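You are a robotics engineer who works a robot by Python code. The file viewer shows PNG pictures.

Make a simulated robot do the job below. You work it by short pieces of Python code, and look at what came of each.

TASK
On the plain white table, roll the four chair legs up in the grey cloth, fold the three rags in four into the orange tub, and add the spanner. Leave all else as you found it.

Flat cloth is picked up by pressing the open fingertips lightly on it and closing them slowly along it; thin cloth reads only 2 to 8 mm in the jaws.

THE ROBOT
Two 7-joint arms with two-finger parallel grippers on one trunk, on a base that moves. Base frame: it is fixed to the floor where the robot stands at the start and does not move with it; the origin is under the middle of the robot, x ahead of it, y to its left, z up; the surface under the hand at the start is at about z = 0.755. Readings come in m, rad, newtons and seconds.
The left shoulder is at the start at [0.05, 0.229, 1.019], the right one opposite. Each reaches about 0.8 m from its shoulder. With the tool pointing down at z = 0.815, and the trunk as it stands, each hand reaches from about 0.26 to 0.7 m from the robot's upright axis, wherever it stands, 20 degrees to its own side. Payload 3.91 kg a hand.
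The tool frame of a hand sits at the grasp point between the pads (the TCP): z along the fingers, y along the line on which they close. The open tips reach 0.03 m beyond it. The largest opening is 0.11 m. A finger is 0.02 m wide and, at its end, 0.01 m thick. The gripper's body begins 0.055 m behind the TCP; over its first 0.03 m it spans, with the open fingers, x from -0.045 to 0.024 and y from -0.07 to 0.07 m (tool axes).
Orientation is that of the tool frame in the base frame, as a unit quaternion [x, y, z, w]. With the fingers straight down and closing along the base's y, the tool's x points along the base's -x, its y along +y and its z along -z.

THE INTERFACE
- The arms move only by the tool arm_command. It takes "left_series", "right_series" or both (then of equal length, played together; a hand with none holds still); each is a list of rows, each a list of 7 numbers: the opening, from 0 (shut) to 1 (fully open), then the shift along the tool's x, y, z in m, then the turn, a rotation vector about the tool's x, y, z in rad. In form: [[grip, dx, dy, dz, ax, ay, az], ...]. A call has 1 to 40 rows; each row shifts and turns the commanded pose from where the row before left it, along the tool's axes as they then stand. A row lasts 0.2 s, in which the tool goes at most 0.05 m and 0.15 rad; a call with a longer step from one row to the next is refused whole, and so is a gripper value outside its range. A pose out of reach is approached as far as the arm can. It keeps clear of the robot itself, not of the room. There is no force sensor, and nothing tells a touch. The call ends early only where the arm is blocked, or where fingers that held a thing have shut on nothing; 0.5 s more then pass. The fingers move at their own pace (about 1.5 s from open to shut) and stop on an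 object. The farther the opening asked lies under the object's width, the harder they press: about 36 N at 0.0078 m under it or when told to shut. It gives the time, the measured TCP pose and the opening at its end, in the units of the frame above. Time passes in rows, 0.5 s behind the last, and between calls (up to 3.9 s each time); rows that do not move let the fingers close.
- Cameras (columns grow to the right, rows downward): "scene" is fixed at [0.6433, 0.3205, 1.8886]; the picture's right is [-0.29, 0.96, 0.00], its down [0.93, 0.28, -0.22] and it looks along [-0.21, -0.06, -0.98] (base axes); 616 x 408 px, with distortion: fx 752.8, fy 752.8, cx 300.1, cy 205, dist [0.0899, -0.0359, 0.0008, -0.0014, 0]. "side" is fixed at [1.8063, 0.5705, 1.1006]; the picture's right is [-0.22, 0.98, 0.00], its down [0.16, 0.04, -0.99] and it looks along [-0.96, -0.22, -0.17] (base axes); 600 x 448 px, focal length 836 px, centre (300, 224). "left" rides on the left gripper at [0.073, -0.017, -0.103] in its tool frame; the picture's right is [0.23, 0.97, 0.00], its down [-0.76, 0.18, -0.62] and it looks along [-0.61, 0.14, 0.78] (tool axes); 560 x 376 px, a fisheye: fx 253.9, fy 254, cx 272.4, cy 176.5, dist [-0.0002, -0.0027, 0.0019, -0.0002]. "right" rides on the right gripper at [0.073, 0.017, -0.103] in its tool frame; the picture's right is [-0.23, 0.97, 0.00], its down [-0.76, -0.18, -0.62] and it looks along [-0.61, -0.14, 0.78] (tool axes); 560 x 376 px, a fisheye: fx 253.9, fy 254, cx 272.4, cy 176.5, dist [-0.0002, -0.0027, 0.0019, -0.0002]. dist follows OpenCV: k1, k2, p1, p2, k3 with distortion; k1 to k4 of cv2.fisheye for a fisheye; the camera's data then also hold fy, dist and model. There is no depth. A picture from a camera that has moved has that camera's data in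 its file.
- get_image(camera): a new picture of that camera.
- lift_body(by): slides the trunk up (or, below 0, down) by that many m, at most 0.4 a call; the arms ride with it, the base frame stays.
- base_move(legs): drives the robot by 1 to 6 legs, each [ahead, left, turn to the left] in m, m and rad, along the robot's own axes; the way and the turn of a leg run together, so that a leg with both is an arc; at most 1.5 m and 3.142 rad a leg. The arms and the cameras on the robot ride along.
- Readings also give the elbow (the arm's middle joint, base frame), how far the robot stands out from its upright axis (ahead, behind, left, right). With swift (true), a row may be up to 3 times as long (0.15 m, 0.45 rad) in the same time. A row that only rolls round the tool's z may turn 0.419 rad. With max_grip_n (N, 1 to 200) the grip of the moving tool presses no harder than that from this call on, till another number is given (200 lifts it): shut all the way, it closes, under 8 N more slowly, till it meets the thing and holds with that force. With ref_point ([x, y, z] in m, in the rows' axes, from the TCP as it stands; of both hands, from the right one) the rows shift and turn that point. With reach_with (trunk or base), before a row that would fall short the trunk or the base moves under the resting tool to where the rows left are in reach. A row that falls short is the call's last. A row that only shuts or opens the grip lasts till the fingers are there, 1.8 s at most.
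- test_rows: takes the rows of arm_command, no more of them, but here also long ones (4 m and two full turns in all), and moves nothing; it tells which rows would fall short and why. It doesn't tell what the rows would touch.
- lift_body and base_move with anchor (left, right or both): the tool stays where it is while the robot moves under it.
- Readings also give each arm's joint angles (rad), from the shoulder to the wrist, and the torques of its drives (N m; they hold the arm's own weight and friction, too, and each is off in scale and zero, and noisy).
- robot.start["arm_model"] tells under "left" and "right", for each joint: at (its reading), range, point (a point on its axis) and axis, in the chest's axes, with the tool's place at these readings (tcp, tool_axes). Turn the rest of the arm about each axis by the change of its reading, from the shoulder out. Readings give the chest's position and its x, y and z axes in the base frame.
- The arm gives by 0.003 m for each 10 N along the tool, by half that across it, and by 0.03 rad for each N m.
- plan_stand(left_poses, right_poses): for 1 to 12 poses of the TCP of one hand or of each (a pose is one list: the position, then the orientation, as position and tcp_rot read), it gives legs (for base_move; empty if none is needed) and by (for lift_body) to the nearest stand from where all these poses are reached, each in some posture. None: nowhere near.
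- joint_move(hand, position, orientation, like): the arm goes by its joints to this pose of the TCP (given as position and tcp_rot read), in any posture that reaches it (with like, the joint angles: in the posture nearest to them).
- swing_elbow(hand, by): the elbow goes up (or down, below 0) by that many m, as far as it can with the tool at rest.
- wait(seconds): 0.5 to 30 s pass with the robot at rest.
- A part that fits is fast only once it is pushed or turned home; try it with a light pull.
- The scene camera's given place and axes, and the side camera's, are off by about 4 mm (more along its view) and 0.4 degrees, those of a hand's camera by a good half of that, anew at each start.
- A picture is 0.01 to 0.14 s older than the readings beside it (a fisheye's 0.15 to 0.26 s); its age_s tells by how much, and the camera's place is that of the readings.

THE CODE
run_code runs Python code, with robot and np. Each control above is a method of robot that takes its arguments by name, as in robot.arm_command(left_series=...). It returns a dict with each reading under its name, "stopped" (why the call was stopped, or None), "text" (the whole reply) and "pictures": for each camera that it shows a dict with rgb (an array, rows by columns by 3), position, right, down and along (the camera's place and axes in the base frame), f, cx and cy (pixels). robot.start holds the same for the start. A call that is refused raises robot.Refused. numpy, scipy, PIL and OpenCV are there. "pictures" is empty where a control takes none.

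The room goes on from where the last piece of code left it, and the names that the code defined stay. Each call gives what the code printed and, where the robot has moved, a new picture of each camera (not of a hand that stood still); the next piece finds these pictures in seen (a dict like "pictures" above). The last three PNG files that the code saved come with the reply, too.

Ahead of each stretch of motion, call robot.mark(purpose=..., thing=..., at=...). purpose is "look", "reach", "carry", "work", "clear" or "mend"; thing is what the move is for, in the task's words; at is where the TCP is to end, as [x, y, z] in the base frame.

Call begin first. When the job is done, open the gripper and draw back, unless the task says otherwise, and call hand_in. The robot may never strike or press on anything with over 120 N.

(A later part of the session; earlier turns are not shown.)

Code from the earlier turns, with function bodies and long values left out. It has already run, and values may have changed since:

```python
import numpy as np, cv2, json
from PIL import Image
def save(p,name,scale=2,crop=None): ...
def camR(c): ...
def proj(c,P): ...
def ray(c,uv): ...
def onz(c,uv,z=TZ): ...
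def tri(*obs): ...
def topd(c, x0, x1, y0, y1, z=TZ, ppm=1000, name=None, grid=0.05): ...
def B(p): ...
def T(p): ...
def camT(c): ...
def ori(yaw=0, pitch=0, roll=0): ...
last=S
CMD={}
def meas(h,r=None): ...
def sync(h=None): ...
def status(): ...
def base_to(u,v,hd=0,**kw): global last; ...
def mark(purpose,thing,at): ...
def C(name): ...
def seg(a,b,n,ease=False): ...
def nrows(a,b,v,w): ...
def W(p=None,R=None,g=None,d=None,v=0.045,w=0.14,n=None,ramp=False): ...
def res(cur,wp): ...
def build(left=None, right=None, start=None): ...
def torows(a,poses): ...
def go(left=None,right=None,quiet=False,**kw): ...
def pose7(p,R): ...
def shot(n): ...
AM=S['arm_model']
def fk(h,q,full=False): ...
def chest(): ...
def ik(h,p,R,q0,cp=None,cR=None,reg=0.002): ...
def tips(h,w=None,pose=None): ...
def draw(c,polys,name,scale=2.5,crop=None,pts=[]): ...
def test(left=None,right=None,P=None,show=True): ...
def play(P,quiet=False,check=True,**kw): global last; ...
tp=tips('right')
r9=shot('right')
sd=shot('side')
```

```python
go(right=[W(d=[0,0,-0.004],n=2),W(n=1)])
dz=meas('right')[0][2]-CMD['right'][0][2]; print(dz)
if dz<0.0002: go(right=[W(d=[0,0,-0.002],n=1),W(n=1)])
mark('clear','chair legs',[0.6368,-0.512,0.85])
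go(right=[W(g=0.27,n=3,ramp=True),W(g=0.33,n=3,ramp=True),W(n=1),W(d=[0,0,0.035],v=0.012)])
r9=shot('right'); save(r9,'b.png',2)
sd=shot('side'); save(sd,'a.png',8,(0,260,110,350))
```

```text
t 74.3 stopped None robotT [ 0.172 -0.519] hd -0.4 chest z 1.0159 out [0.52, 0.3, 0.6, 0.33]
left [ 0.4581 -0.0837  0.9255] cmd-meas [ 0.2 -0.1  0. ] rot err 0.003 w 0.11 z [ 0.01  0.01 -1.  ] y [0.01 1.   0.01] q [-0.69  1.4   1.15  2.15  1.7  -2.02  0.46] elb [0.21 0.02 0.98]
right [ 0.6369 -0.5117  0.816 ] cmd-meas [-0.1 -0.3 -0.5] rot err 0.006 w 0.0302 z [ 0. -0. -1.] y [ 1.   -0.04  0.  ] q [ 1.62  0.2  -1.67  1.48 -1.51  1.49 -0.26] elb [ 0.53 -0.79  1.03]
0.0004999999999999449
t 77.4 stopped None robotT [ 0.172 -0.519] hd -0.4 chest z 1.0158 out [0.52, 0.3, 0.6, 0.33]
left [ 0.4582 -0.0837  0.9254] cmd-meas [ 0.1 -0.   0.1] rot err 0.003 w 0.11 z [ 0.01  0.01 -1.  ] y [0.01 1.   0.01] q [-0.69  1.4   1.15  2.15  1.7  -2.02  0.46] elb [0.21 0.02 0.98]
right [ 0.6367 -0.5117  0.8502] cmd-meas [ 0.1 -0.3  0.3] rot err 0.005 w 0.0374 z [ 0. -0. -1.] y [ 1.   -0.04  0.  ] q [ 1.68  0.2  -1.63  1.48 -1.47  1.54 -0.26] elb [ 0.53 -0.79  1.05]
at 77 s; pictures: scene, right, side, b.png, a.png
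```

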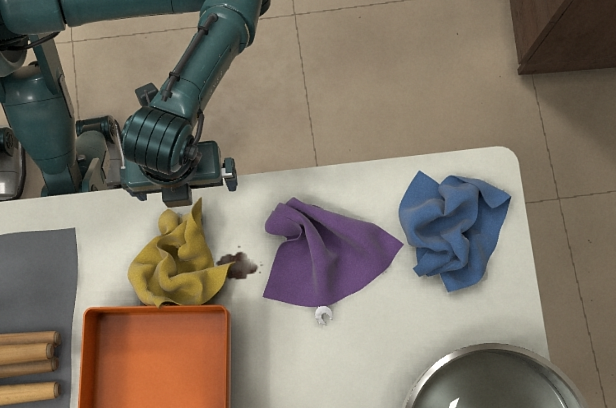

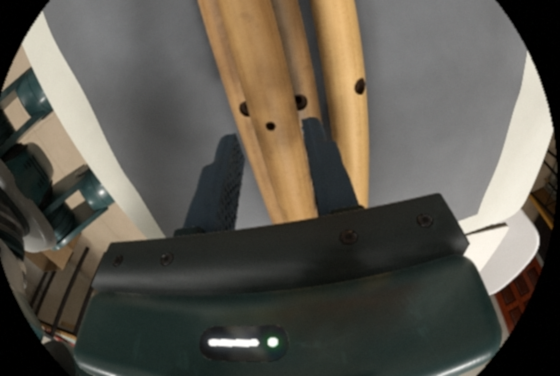

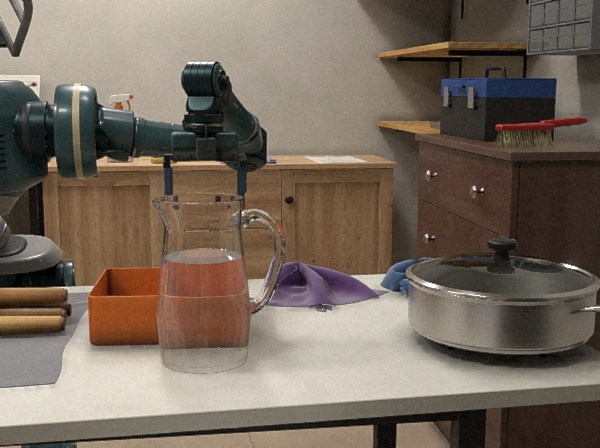

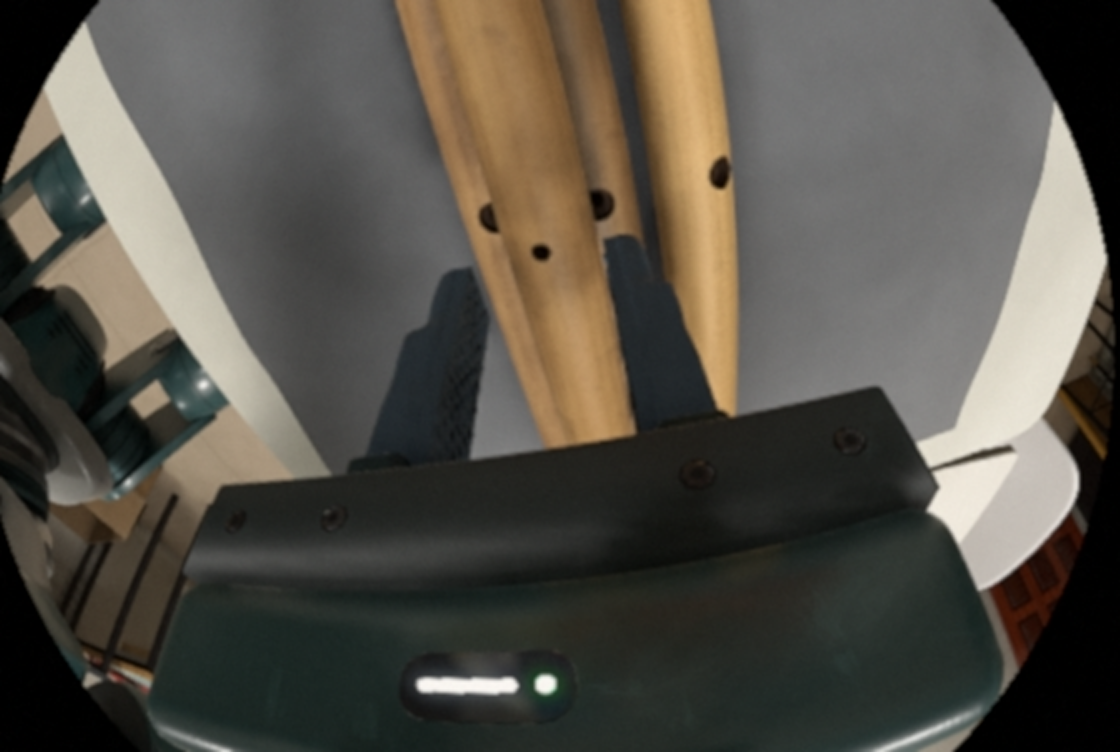

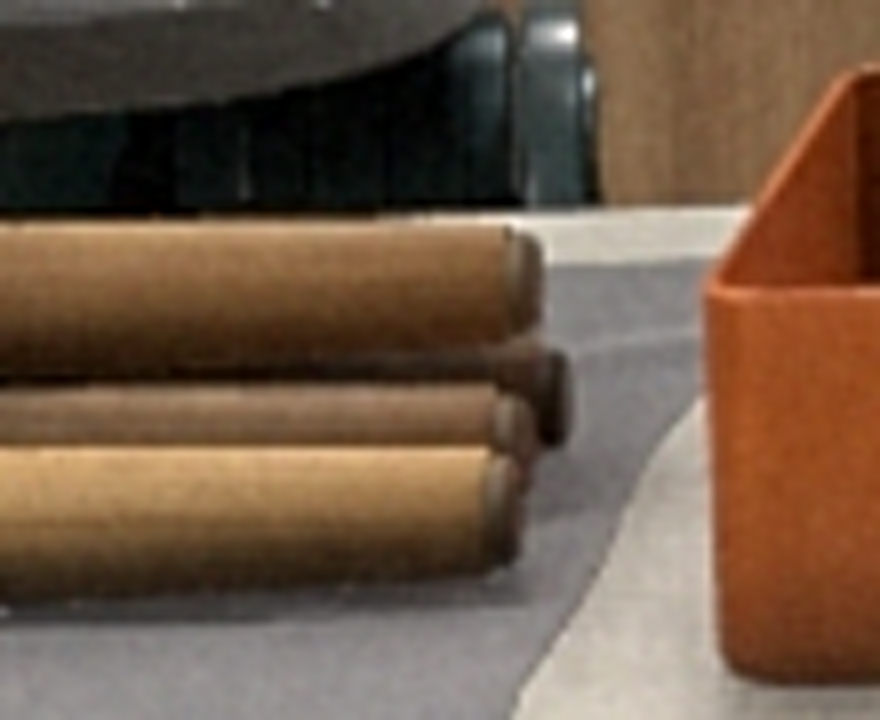

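```python
def tcp(tip,R): return np.array(tip,float)-0.03*R[:,2]
YL=-91.5; YR=-91.5
for yl in (-91.5,88.5):
  wl=[W([0.47,-0.20,0.90],ori(yl*0.5),g=0.41),W([0.49,-0.37,0.815],ori(yl)),W([0.49,-0.37,0.784]),W(tcp([0.60,-0.375,0.85],ori(yl,-20)),ori(yl,-20)),W(tcp([0.665,-0.378,0.825],ori(yl,-35)),ori(yl,-35)),W(tcp([0.72,-0.378,0.82],ori(yl,-25)),ori(yl,-25))]
  wr=[W([0.56,-0.58,0.87],ori(YR),g=0.41),W([0.482,-0.62,0.815],ori(YR)),W([0.482,-0.62,0.784]),W(tcp([0.59,-0.625,0.85],ori(YR,-20)),ori(YR,-20)),W(tcp([0.655,-0.628,0.825],ori(YR,-35)),ori(YR,-35)),W(tcp([0.71,-0.628,0.82],ori(YR,-25)),ori(YR,-25))]
  test(left=wl,right=wr)
  P=build(wl,wr)
  for h in P:
    q=np.array(last[h+'_joint angles'])
    for i,e in enumerate(P[h]):
        q,err,el=ik(h,e[0],e[1],q)
        if i%4==3 or i==len(P[h])-1: print(h,i,q.round(2),round(err,4),el.round(2))
```

```text
21 rows: left hand would fall short: row 17, 18, 19, 21 (row 17: joint 1, 2 at its end (1 is at the shoulder); short by 0.024 m and 0.052 rad; another posture of the arm reaches the last pose; with reach_with the robot looks for a place from which the rows are in reach)
left 3 [-0.74  1.55  1.07  2.3   1.79 -1.83  0.21] 0.0 [0.24 0.02 1.02]
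left 7 [-0.89  1.89  1.03  2.4   1.79 -1.5   0.02] 0.0 [ 0.32 -0.    1.08]
left 11 [-1.13  2.39  1.06  2.33  1.67 -1.21 -0.12] 0.0 [ 0.44 -0.09  1.11]
left 15 [-1.13  2.55  1.07  1.79  2.12 -1.41 -0.59] 0.001 [ 0.47 -0.13  1.12]
left 19 [-1.13  2.55  0.98  1.46  2.3  -1.39 -0.92] 0.0926 [ 0.47 -0.13  1.12]
left 20 [-1.13  2.55  0.98  1.45  2.24 -1.32 -0.93] 0.0975 [ 0.47 -0.13  1.12]
right 3 [ 1.71  0.39 -1.62  1.8  -1.44  1.55 -0.14] 0.0 [ 0.51 -0.85  1.06]
right 7 [ 1.71  0.54 -1.63  2.06 -1.46  1.53 -0.03] 0.0 [ 0.5  -0.89  1.05]
right 11 [ 1.65  0.65 -1.69  2.29 -1.57  1.47  0.09] 0.0 [ 0.48 -0.92  1.03]
right 15 [ 1.65  0.56 -1.6   1.77 -1.25  1.66 -0.33] 0.0 [ 0.49 -0.9   1.04]
right 19 [ 1.62  0.16 -1.7   0.75 -1.15  1.95 -0.91] 0.0 [ 0.53 -0.78  1.03]
right 20 [ 1.62  0.1  -1.72  0.63 -1.2   1.9  -0.99] 0.0 [ 0.53 -0.76  1.03]
21 rows: left hand would fall short: row 13, 17, 18, 19, 21 (row 13: joint 2, 7 at its end (1 is at the shoulder); short by 0.007 m and 0.0 rad; another posture of the arm reaches the last pose; with reach_with the robot looks for a place from which the rows are in reach)
left 3 [-0.75  1.55  1.08  2.3   1.79 -1.83  1.26] 0.0 [0.24 0.02 1.02]
left 7 [-0.88  1.89  1.02  2.4   1.79 -1.5   2.11] 0.0 [ 0.32 -0.    1.08]
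left 11 [-0.9   2.52  0.81  2.33  1.78 -0.98  2.98] 0.0001 [ 0.44 -0.12  1.17]
left 15 [-1.13  2.55  1.07  1.79  2.12 -1.41  2.55] 0.0009 [ 0.47 -0.13  1.12]
left 19 [-1.13  2.55  0.98  1.46  2.3  -1.39  2.22] 0.0925 [ 0.47 -0.13  1.12]
left 20 [-1.13  2.55  0.98  1.45  2.24 -1.32  2.21] 0.0974 [ 0.47 -0.13  1.12]
right 3 [ 1.71  0.39 -1.62  1.8  -1.44  1.55 -0.14] 0.0 [ 0.51 -0.85  1.06]
right 7 [ 1.71  0.54 -1.63  2.06 -1.46  1.53 -0.03] 0.0 [ 0.5  -0.89  1.05]
right 11 [ 1.65  0.65 -1.69  2.29 -1.57  1.47  0.09] 0.0 [ 0.48 -0.92  1.03]
right 15 [ 1.65  0.56 -1.6   1.77 -1.25  1.66 -0.33] 0.0 [ 0.49 -0.9   1.04]
right 19 [ 1.62  0.16 -1.7   0.75 -1.15  1.95 -0.91] 0.0 [ 0.53 -0.78  1.03]
right 20 [ 1.62  0.1  -1.72  0.63 -1.2   1.9  -0.99] 0.0 [ 0.53 -0.76  1.03]
at 77 s; pictures: scene, side
```

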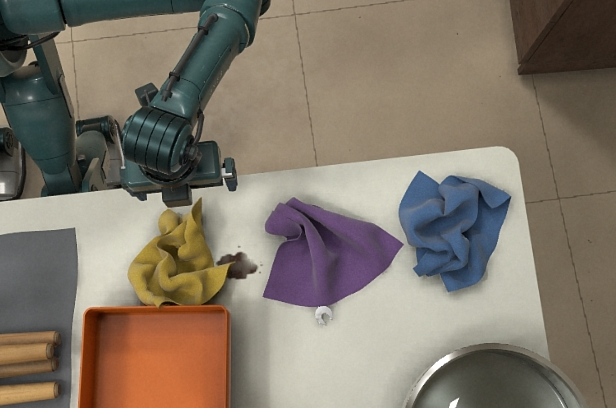

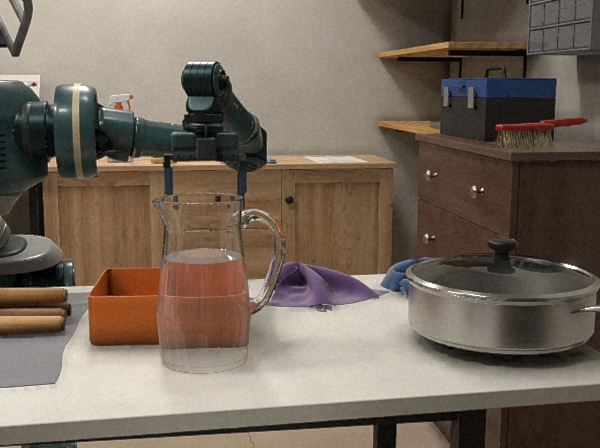

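```python
rng=np.random.default_rng(0)
q0=np.array(last['left_joint angles']); rg=np.array(AM['left']['range'])
cp,cR=chest()
for yl in (-91.5,88.5):
    sols=[]
    for q3 in (-1.6,1.6):
      for q5 in (-1.5,1.5):
        for q6 in (-1.5,1.5):
          for q7 in (-2,0,2):
            q,err,el=ik('left',[0.48,-0.36,0.88],ori(yl),np.array([1.6,0.6,q3,2.1,q5,q6,q7]))
            if err<1e-3 and el[1]>-0.25 and not any(np.abs(q-s).max()<0.4 for s in sols):
                sols.append(q)
                path=np.array([cp+cR@fk('left',q0+(q-q0)*s)[0] for s in np.linspace(0,1,11)])
                print(yl,q.round(2),el.round(2),'min',path.min(0).round(2),'max',path.max(0).round(2))
```

```text
-91.5 [ 1.41  0.84 -1.18  2.35  1.69 -1.84 -0.08] [ 0.44 -0.07  0.99] min [ 0.46 -0.36  0.87] max [ 0.5  -0.08  0.93]
-91.5 [ 2.67  0.49 -2.55  2.35 -0.92  0.86  2.67] [ 0.37 -0.15  1.26] min [ 0.43 -0.58  0.88] max [ 0.7  -0.08  1.14]
-91.5 [ 2.01  0.87 -1.82  2.35 -1.3   1.44  2.98] [ 0.42 -0.07  1.1 ] min [ 0.44 -0.5   0.88] max [ 0.68 -0.08  1.15]
-91.5 [ 1.82  0.88 -1.62  2.35  1.79 -1.56 -0.13] [ 0.43 -0.06  1.07] min [ 0.46 -0.37  0.88] max [ 0.51 -0.08  0.93]
-91.5 [ 2.57  0.6  -2.43  2.35  2.1  -0.98 -0.36] [ 0.38 -0.13  1.23] min [ 0.45 -0.45  0.88] max [ 0.51 -0.08  0.93]
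88.5 [ 2.59  0.58 -2.45  2.36 -1.01  0.95 -0.38] [ 0.38 -0.13  1.23] min [ 0.44 -0.57  0.88] max [ 0.7  -0.08  1.14]
88.5 [ 2.01  0.87 -1.82  2.35  1.84 -1.44  2.98] [ 0.42 -0.07  1.1 ] min [ 0.46 -0.38  0.88] max [ 0.51 -0.08  0.93]
88.5 [ 1.84  0.88 -1.64  2.35 -1.35  1.55 -0.13] [ 0.43 -0.06  1.07] min [ 0.44 -0.48  0.88] max [ 0.68 -0.08  1.15]
88.5 [ 2.67  0.49 -2.55  2.36  2.22 -0.86  2.67] [ 0.37 -0.15  1.26] min [ 0.43 -0.47  0.87] max [ 0.51 -0.08  0.93]
at 77 s; pictures: none, as the robot has not moved
```

```python
mark('reach','grey cloth',[0.485,-0.62,0.82])
go(right=[W([0.60,-0.545,0.862],g=0.41,v=0.03),W([0.50,-0.61,0.845],ori(YR),v=0.04),W([0.485,-0.62,0.815],v=0.02)],quiet=True)
def jmove(h,p,R,like=None):
    global last
    a=pose7(p,R); kw={} if like is None else {'like':[float(x) for x in like]}
    last=robot.joint_move(hand=h,position=a[:3],orientation=a[3:],**kw); sync(h); status()
mark('reach','grey cloth',[0.493,-0.37,0.85])
jmove('left',[0.49,-0.365,0.87],ori(YL),[1.82,0.88,-1.62,2.35,1.79,-1.56,-0.13])
l9=shot('left'); r9=shot('right')
a=topd(l9,0.38,0.75,-0.6,-0.2,z=0.755,ppm=2000,grid=0.02); b=topd(r9,0.38,0.75,-0.8,-0.45,z=0.755,ppm=2000,grid=0.02)
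Image.fromarray(np.hstack([a,b])).save('a.png')
```

```text
t 84.6 stopped None robotT [ 0.172 -0.519] hd -0.4 chest z 1.0162 out [0.39, 0.3, 0.51, 0.46]
left [ 0.4901 -0.3648  0.8697] cmd-meas [0. 0. 0.] rot err 0.000 w 0.11 z [ 0.  0. -1.] y [ 1.   -0.02  0.  ] q [ 1.82  0.86 -1.67  2.32  1.76 -1.53 -0.14] elb [ 0.44 -0.07  1.07]
right [ 0.4853 -0.6199  0.8154] cmd-meas [-0.3 -0.1 -0.4] rot err 0.002 w 0.0454 z [-0.  0. -1.] y [ 1.   -0.03 -0.  ] q [ 1.66  0.65 -1.7   2.28 -1.57  1.46  0.08] elb [ 0.48 -0.92  1.04]
at 85 s; pictures: scene, right, left, side, a.png
```

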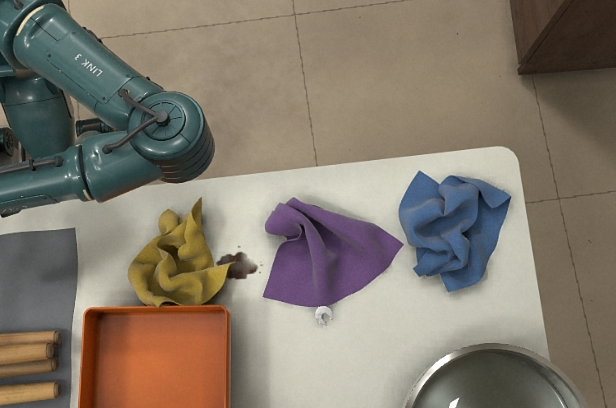

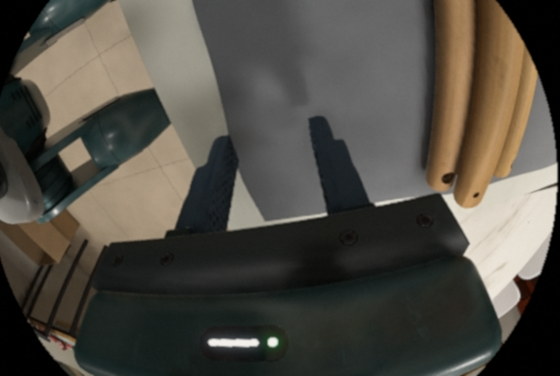

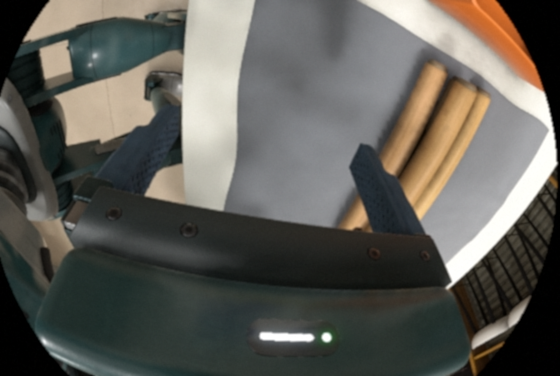

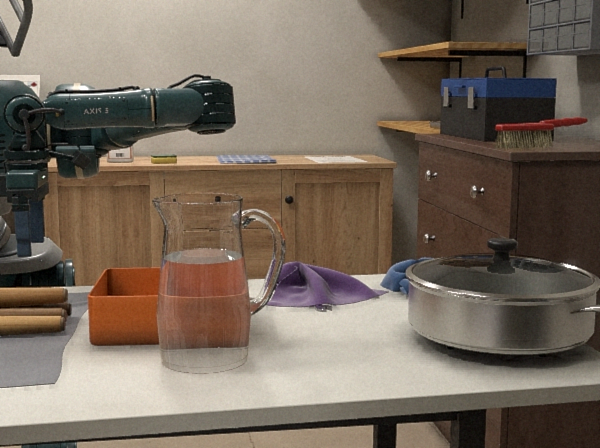

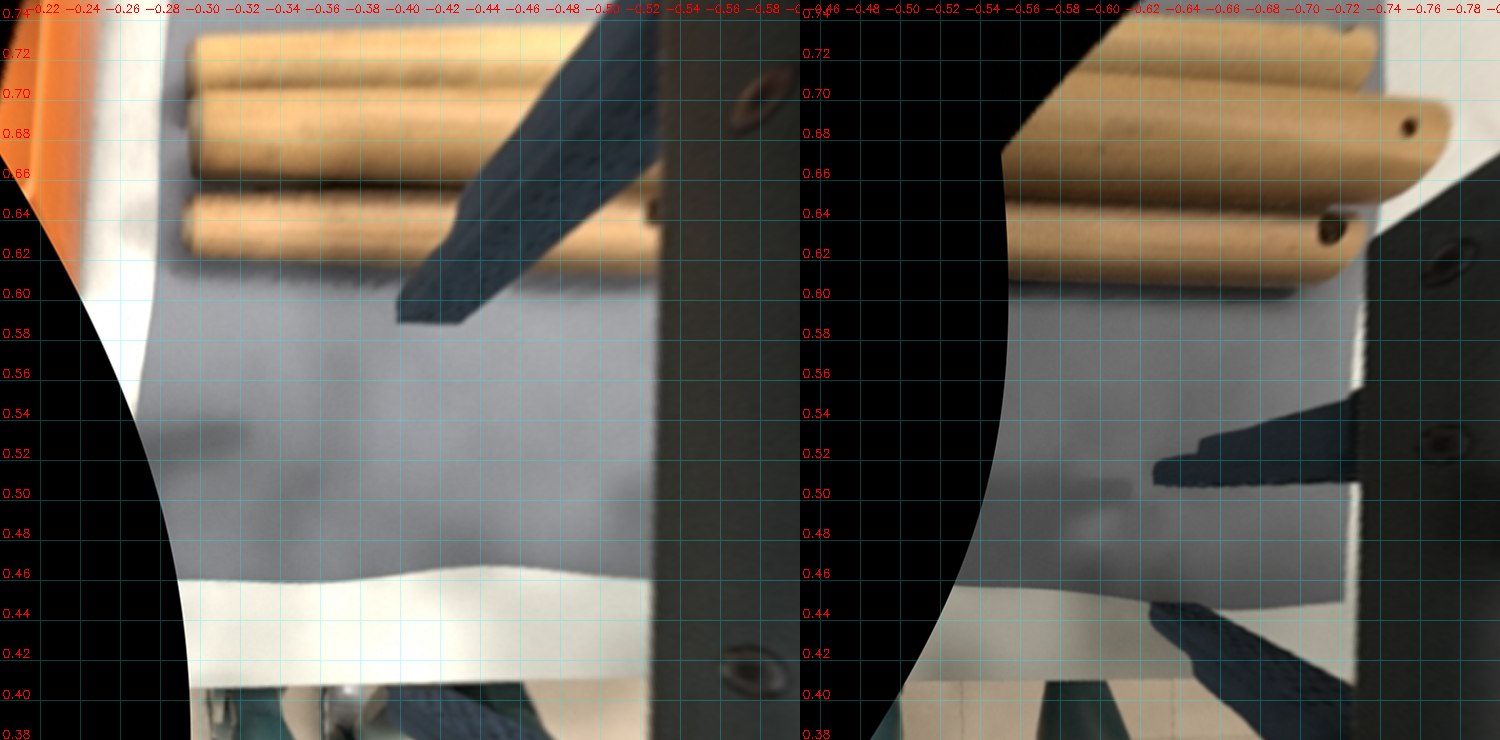

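```python
mark('reach','grey cloth',[0.4915,-0.37,0.783])
go(left=[W([0.4915,-0.37,0.80],ori(YL),g=0.41,n=4,v=0.025),W([0.4915,-0.37,0.783],v=0.006)],
   right=[W([0.4805,-0.62,0.80],ori(YR),n=4),W([0.4805,-0.62,0.783],v=0.006)])
```

```text
t 86.2 stopped None robotT [ 0.172 -0.519] hd -0.4 chest z 1.0178 out [0.37, 0.3, 0.5, 0.46]
left [ 0.4914 -0.3703  0.7878] cmd-meas [ 0.1  0.3 -4.8] rot err 0.005 w 0.0454 z [ 0.  0. -1.] y [ 1.   -0.03  0.  ] q [ 1.65  0.82 -1.81  2.31  1.48 -1.4  -0.1 ] elb [ 0.45 -0.08  1.03]
right [ 0.4809 -0.6197  0.7859] cmd-meas [-0.4 -0.3 -2.9] rot err 0.002 w 0.0454 z [ 0.  0. -1.] y [ 1.   -0.03  0.  ] q [ 1.59  0.64 -1.76  2.28 -1.67  1.43  0.1 ] elb [ 0.48 -0.92  1.02]
at 86 s; pictures: scene, right, left, side
```

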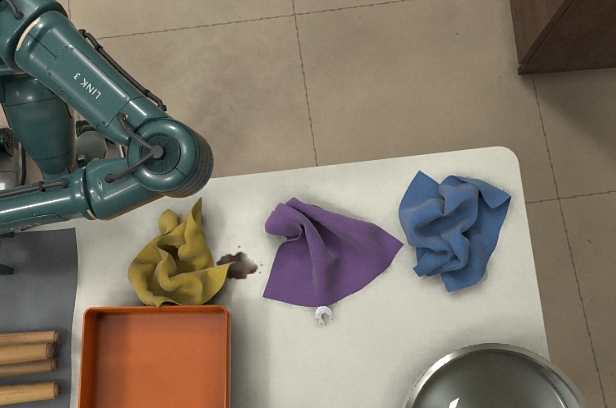

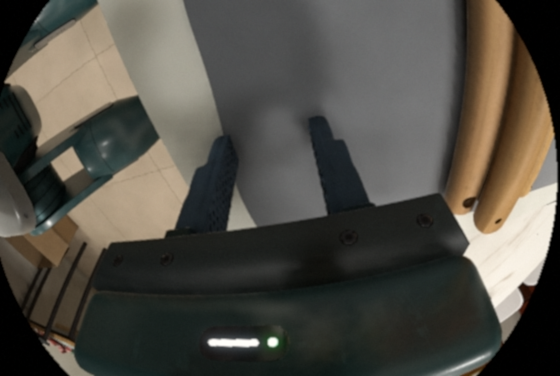

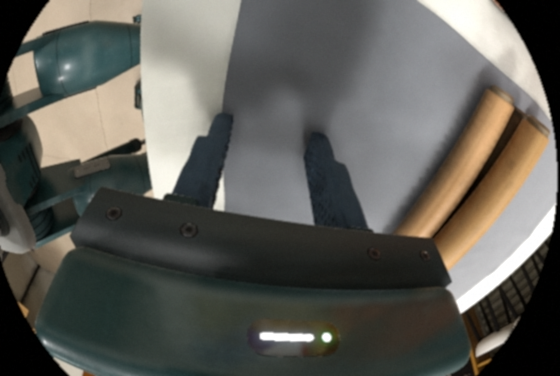

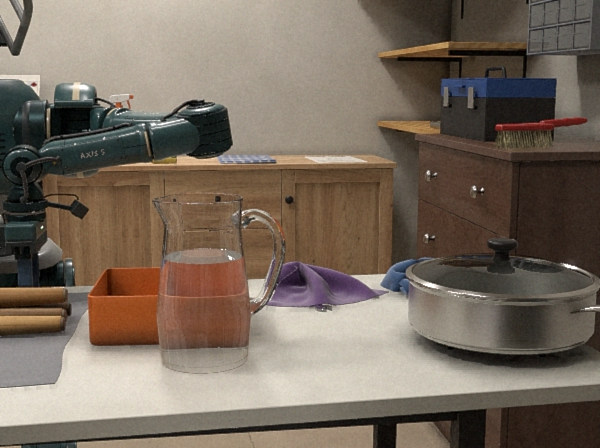

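```python
mark('work','grey cloth',[0.512,-0.37,0.7865])
go(left=[W(d=[0,0,0.0035],n=1),W(d=[0.021,0,0],g=0.0,n=7,ramp=True),W(n=2)],
   right=[W(d=[0,0,0.0016],n=1),W(d=[0.021,0,0],g=0.0,n=7,ramp=True),W(n=2)])
def both(name='a.png',s=1.5):
    l,r=shot('left'),shot('right'); save(np.hstack([l['rgb'],r['rgb']]),name,s); return l,r
l9,r9=both()
```

```text
t 88.3 stopped None robotT [ 0.171 -0.519] hd -0.4 chest z 1.0173 out [0.39, 0.3, 0.5, 0.46]
left [ 0.5119 -0.3703  0.7883] cmd-meas [ 0.6  0.3 -1.8] rot err 0.009 w 0.002 z [ 0.   -0.01 -1.  ] y [ 1.   -0.03  0.  ] q [ 1.64  0.81 -1.8   2.24  1.5  -1.4  -0.17] elb [ 0.45 -0.08  1.03]
right [ 0.5011 -0.6193  0.7861] cmd-meas [ 0.4 -0.7 -1.5] rot err 0.002 w 0.002 z [-0. -0. -1.] y [ 1.   -0.02 -0.  ] q [ 1.59  0.63 -1.75  2.21 -1.65  1.43  0.03] elb [ 0.48 -0.92  1.02]
at 88 s; pictures: scene, right, left, side, a.png
```

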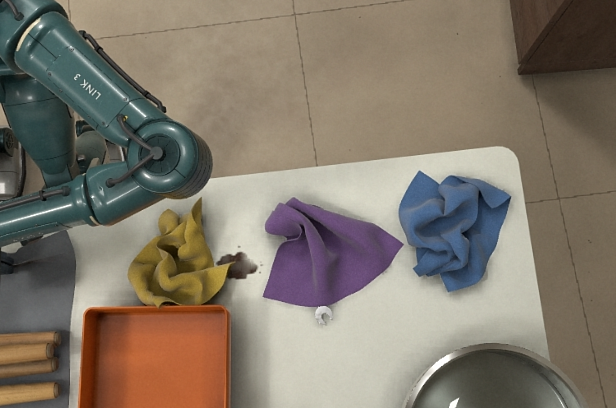

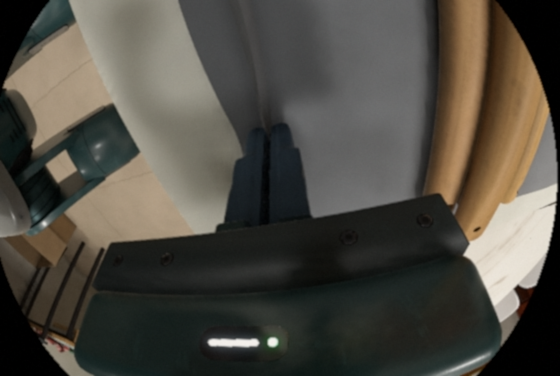

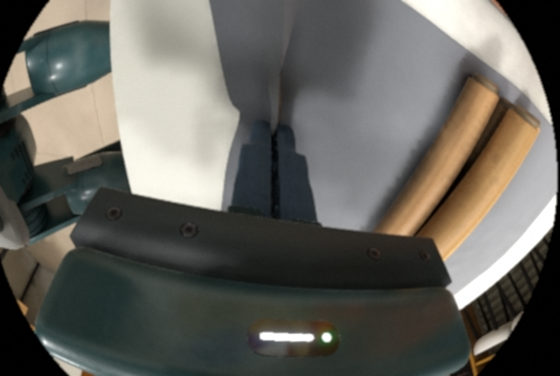

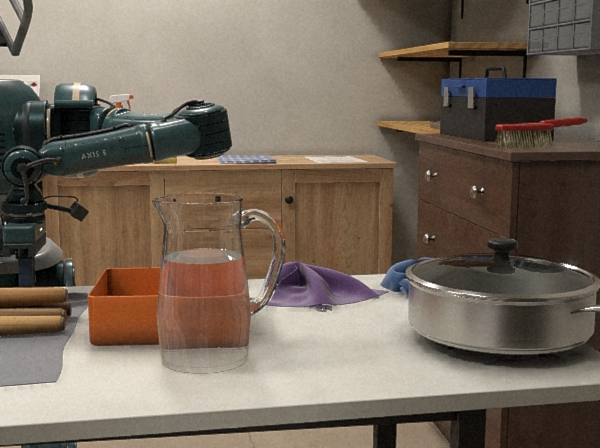

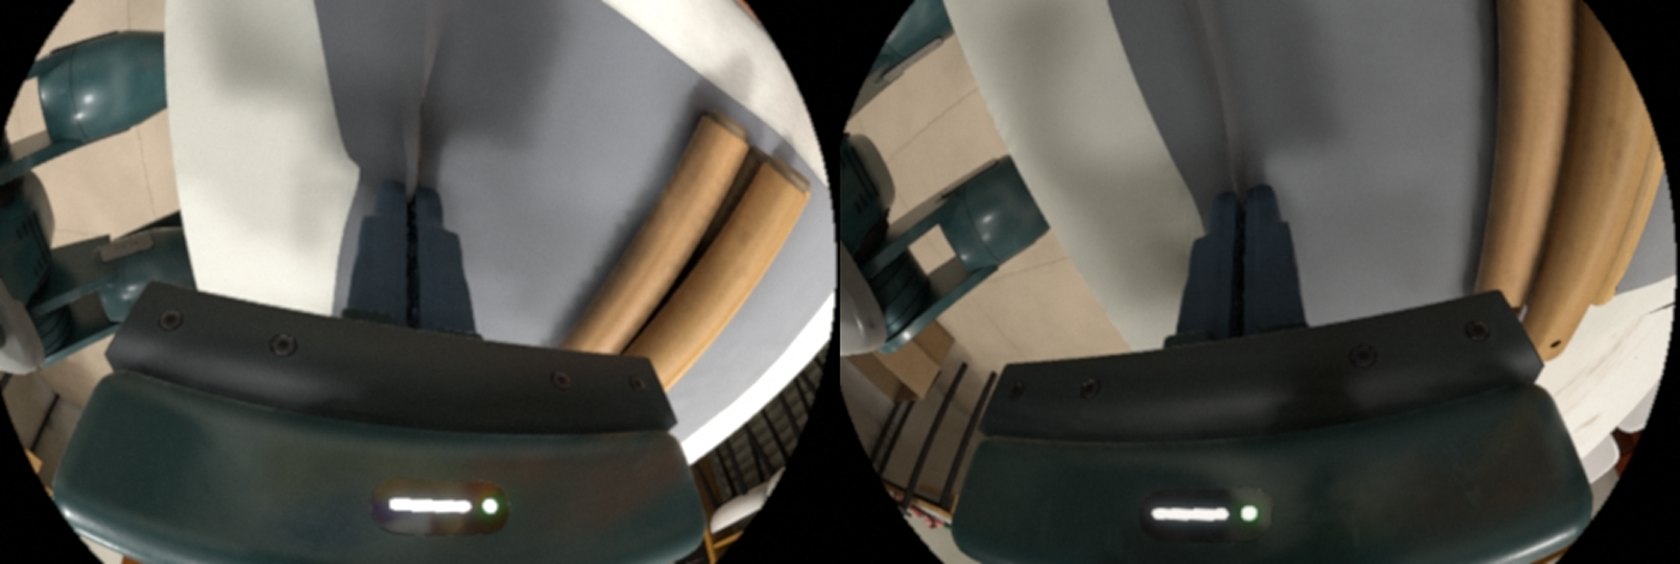

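```python
arc=[(-0.106,0.785,0),(-0.083,0.818,-5),(-0.05,0.842,-12),(-0.015,0.847,-20),(0.018,0.838,-28),(0.045,0.822,-35)]
def arcw(uA,v0,dv,dz,yaw):
    return [W(tcp([uA+a,v0+dv*(i+1)/len(arc),z+dz],ori(yaw,p)),ori(yaw,p),v=0.02,w=0.08) for i,(a,z,p) in enumerate(arc)]
mark('work','grey cloth',[0.69,-0.376,0.848])
go(left=arcw(0.626,-0.37,-0.006,0.002,YL),right=arcw(0.616,-0.62,-0.006,0,YR))
l9,r9=both()
save(shot('side'),'b.png',6,(0,230,130,400))
```

```text
t 91.8 stopped None robotT [ 0.172 -0.519] hd -0.4 chest z 1.0164 out [0.68, 0.3, 0.34, 0.33]
left [ 0.6885 -0.3763  0.8491] cmd-meas [-0.2  0.3 -0.5] rot err 0.006 w 0.002 z [-0.57  0.01 -0.82] y [ 0.82 -0.03 -0.57] q [ 1.64  0.22 -1.81  0.77  2.1  -1.99 -1.01] elb [ 0.53 -0.24  1.03]
right [ 0.6783 -0.6253  0.8472] cmd-meas [-0.1 -0.7 -0.6] rot err 0.005 w 0.002 z [-0.57 -0.   -0.82] y [ 0.82 -0.03 -0.57] q [ 1.63  0.17 -1.78  0.8  -1.03  1.96 -0.88] elb [ 0.53 -0.78  1.03]
at 92 s; pictures: scene, right, left, side, a.png, b.png
```

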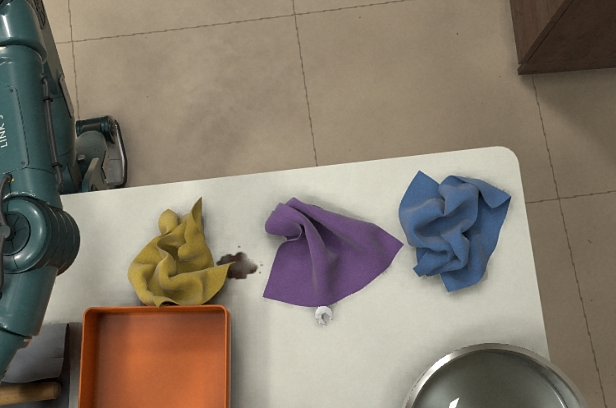

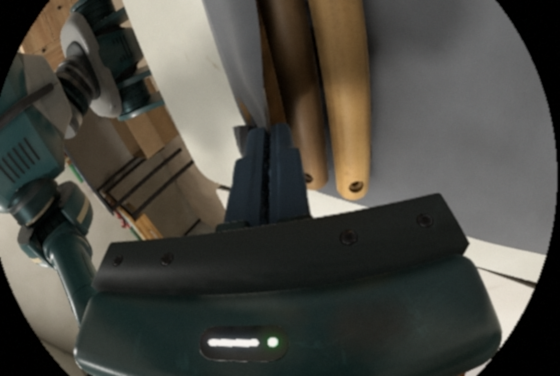

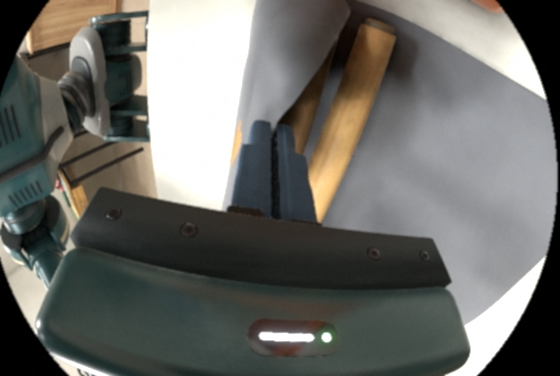

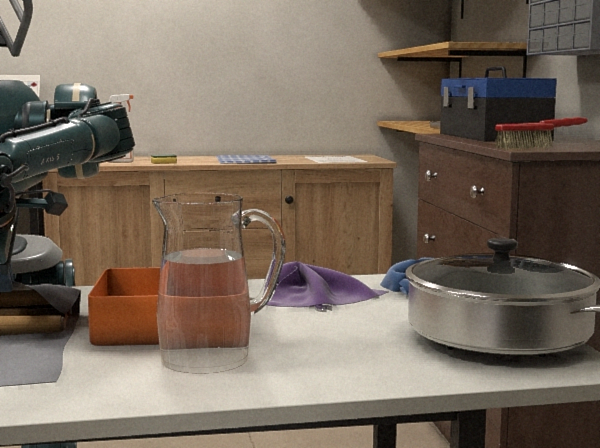

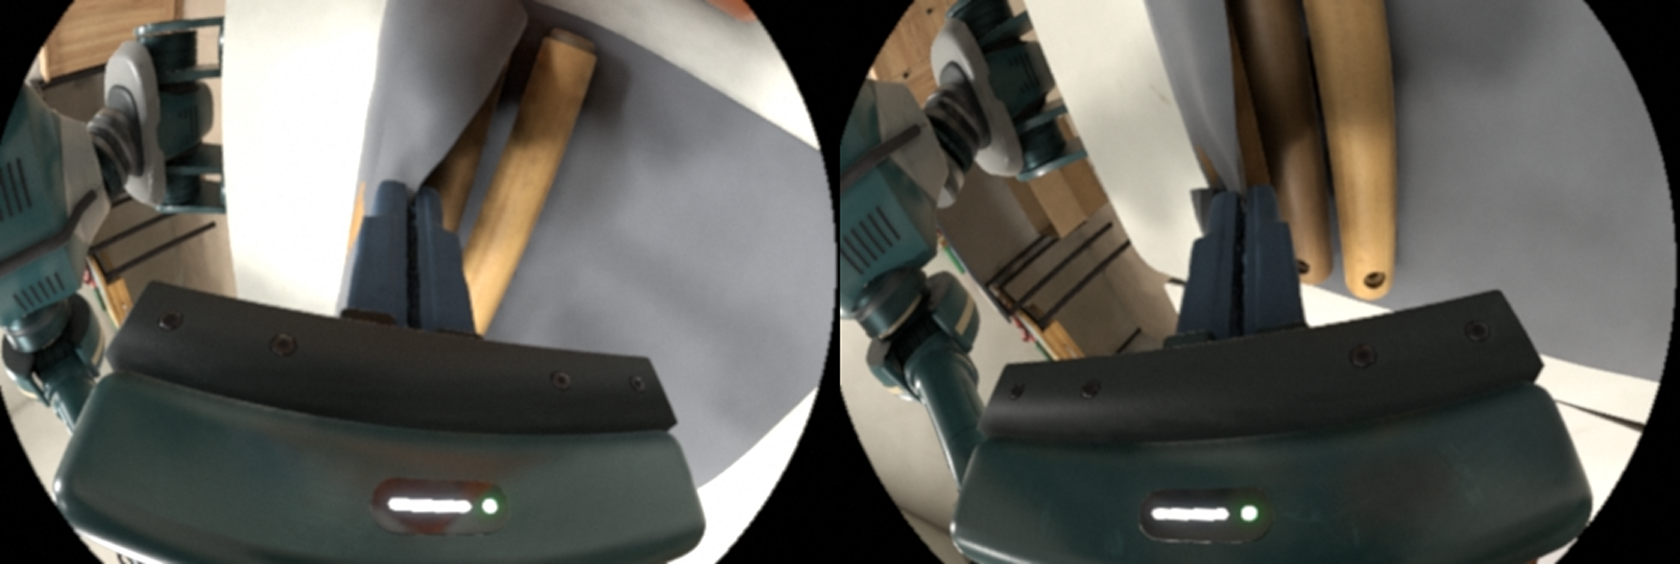

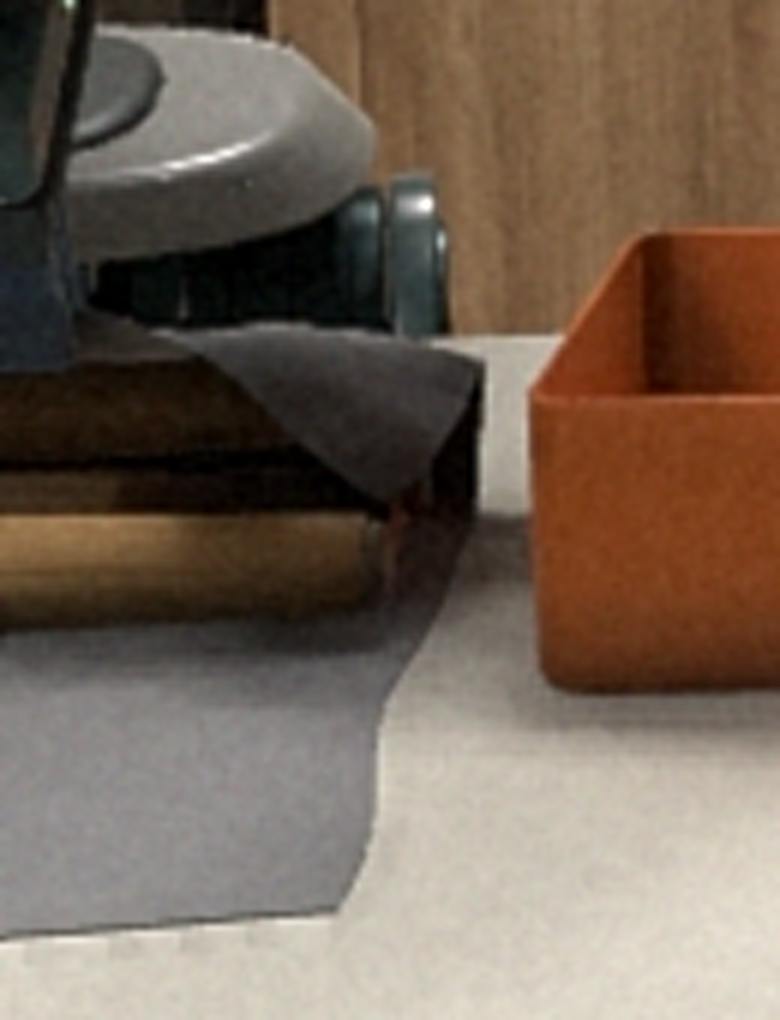

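```python
save(l9,'a.png',4.5,(190,0,450,240)); save(r9,'b.png',4.5,(170,0,430,240)); save(shot('scene'),'c.png',8,(0,300,110,408))
```

```text
at 92 s; pictures: a.png, b.png, c.png
```

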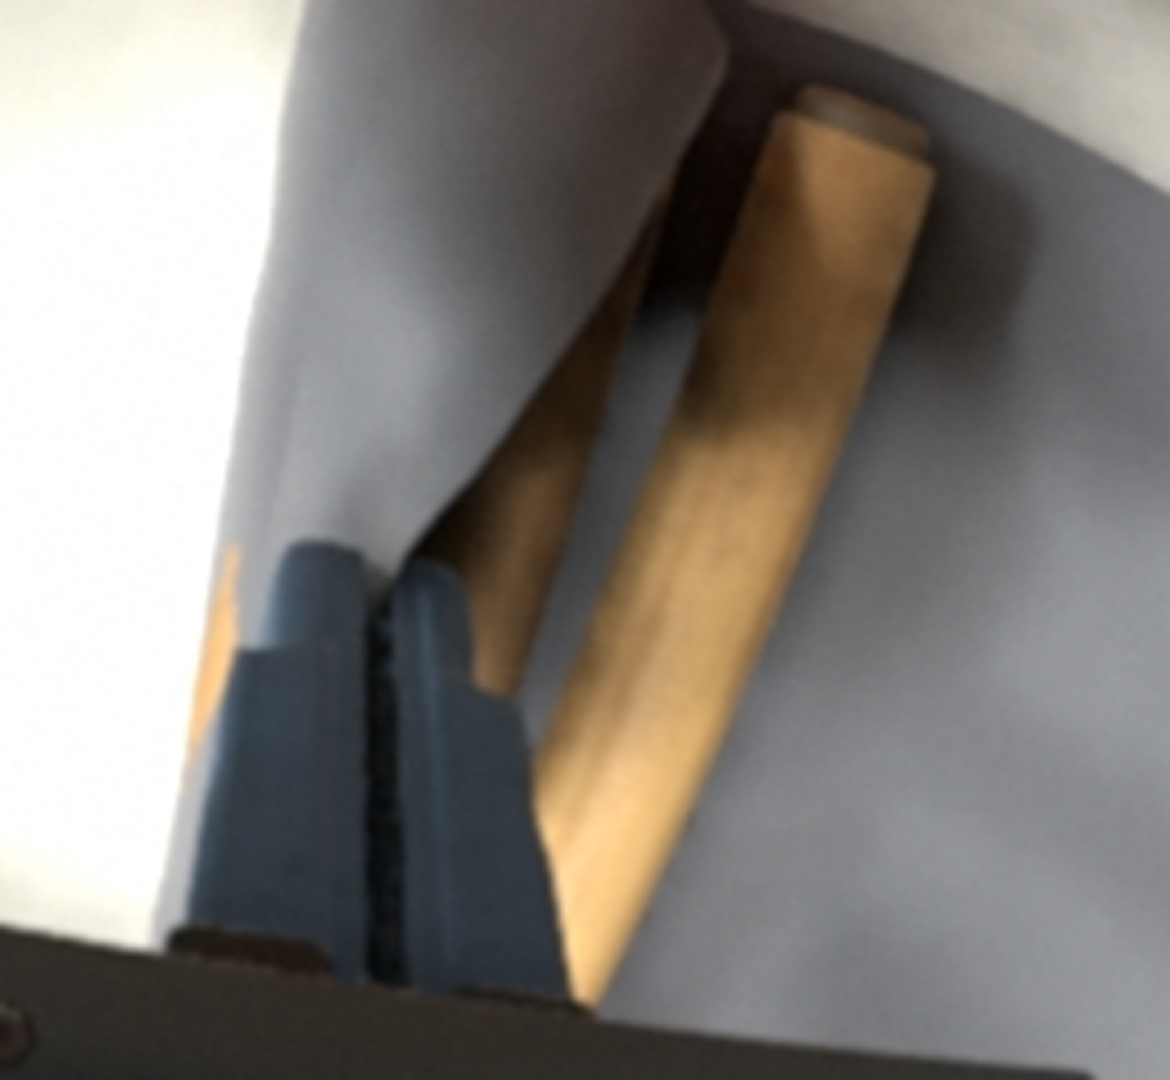

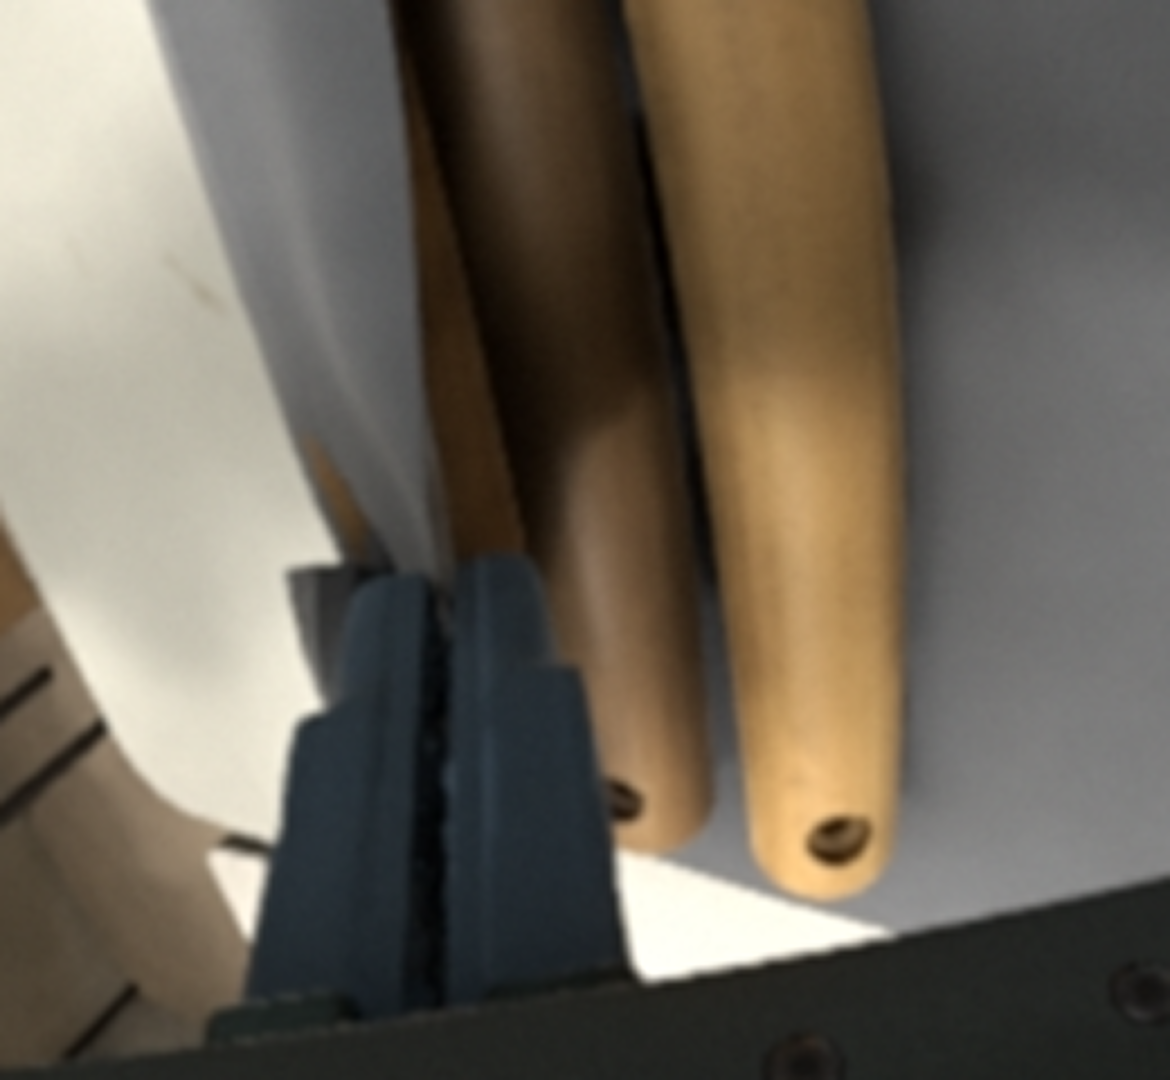

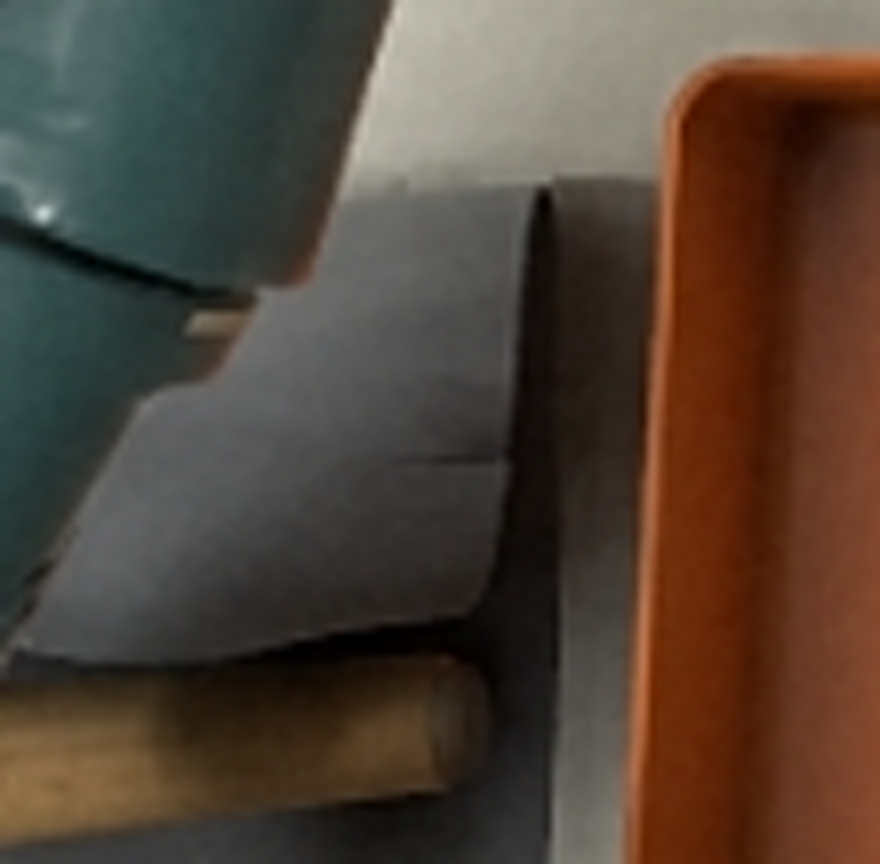

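```python
def relw(uA,v0,dz,yaw):
    f=lambda a,z,p,**k: W(tcp([uA+a,v0,z+dz],ori(yaw,p)),ori(yaw,p),**k)
    return [W(g=0.25,n=3,ramp=True),f(0.07,0.815,-22,v=0.015,w=0.08),f(0.105,0.81,-10,v=0.015,w=0.08),f(0.11,0.86,0,v=0.025)]
mark('clear','grey cloth',[0.736,-0.376,0.89])
go(left=relw(0.626,-0.376,0.002,YL),right=relw(0.616,-0.626,0,YR))
l9,r9=both()
save(shot('side'),'b.png',6,(0,230,130,400))
```

```text
t 95.4 stopped None robotT [ 0.171 -0.519] hd -0.4 chest z 1.0163 out [0.62, 0.3, 0.4, 0.38]
left [ 0.7362 -0.3765  0.8927] cmd-meas [-0.2  0.5 -0.7] rot err 0.007 w 0.027 z [ 0.  0. -1.] y [ 1.   -0.03  0.  ] q [ 1.82  0.42 -1.79  1.22  1.82 -1.54 -0.83] elb [ 0.51 -0.18  1.08]
right [ 0.7265 -0.6253  0.89  ] cmd-meas [-0.5 -0.7  0. ] rot err 0.007 w 0.027 z [ 0. -0. -1.] y [ 1.   -0.02  0.  ] q [ 1.83  0.35 -1.81  1.23 -1.29  1.52 -0.71] elb [ 0.51 -0.84  1.09]
at 95 s; pictures: scene, right, left, side, a.png, b.png
```

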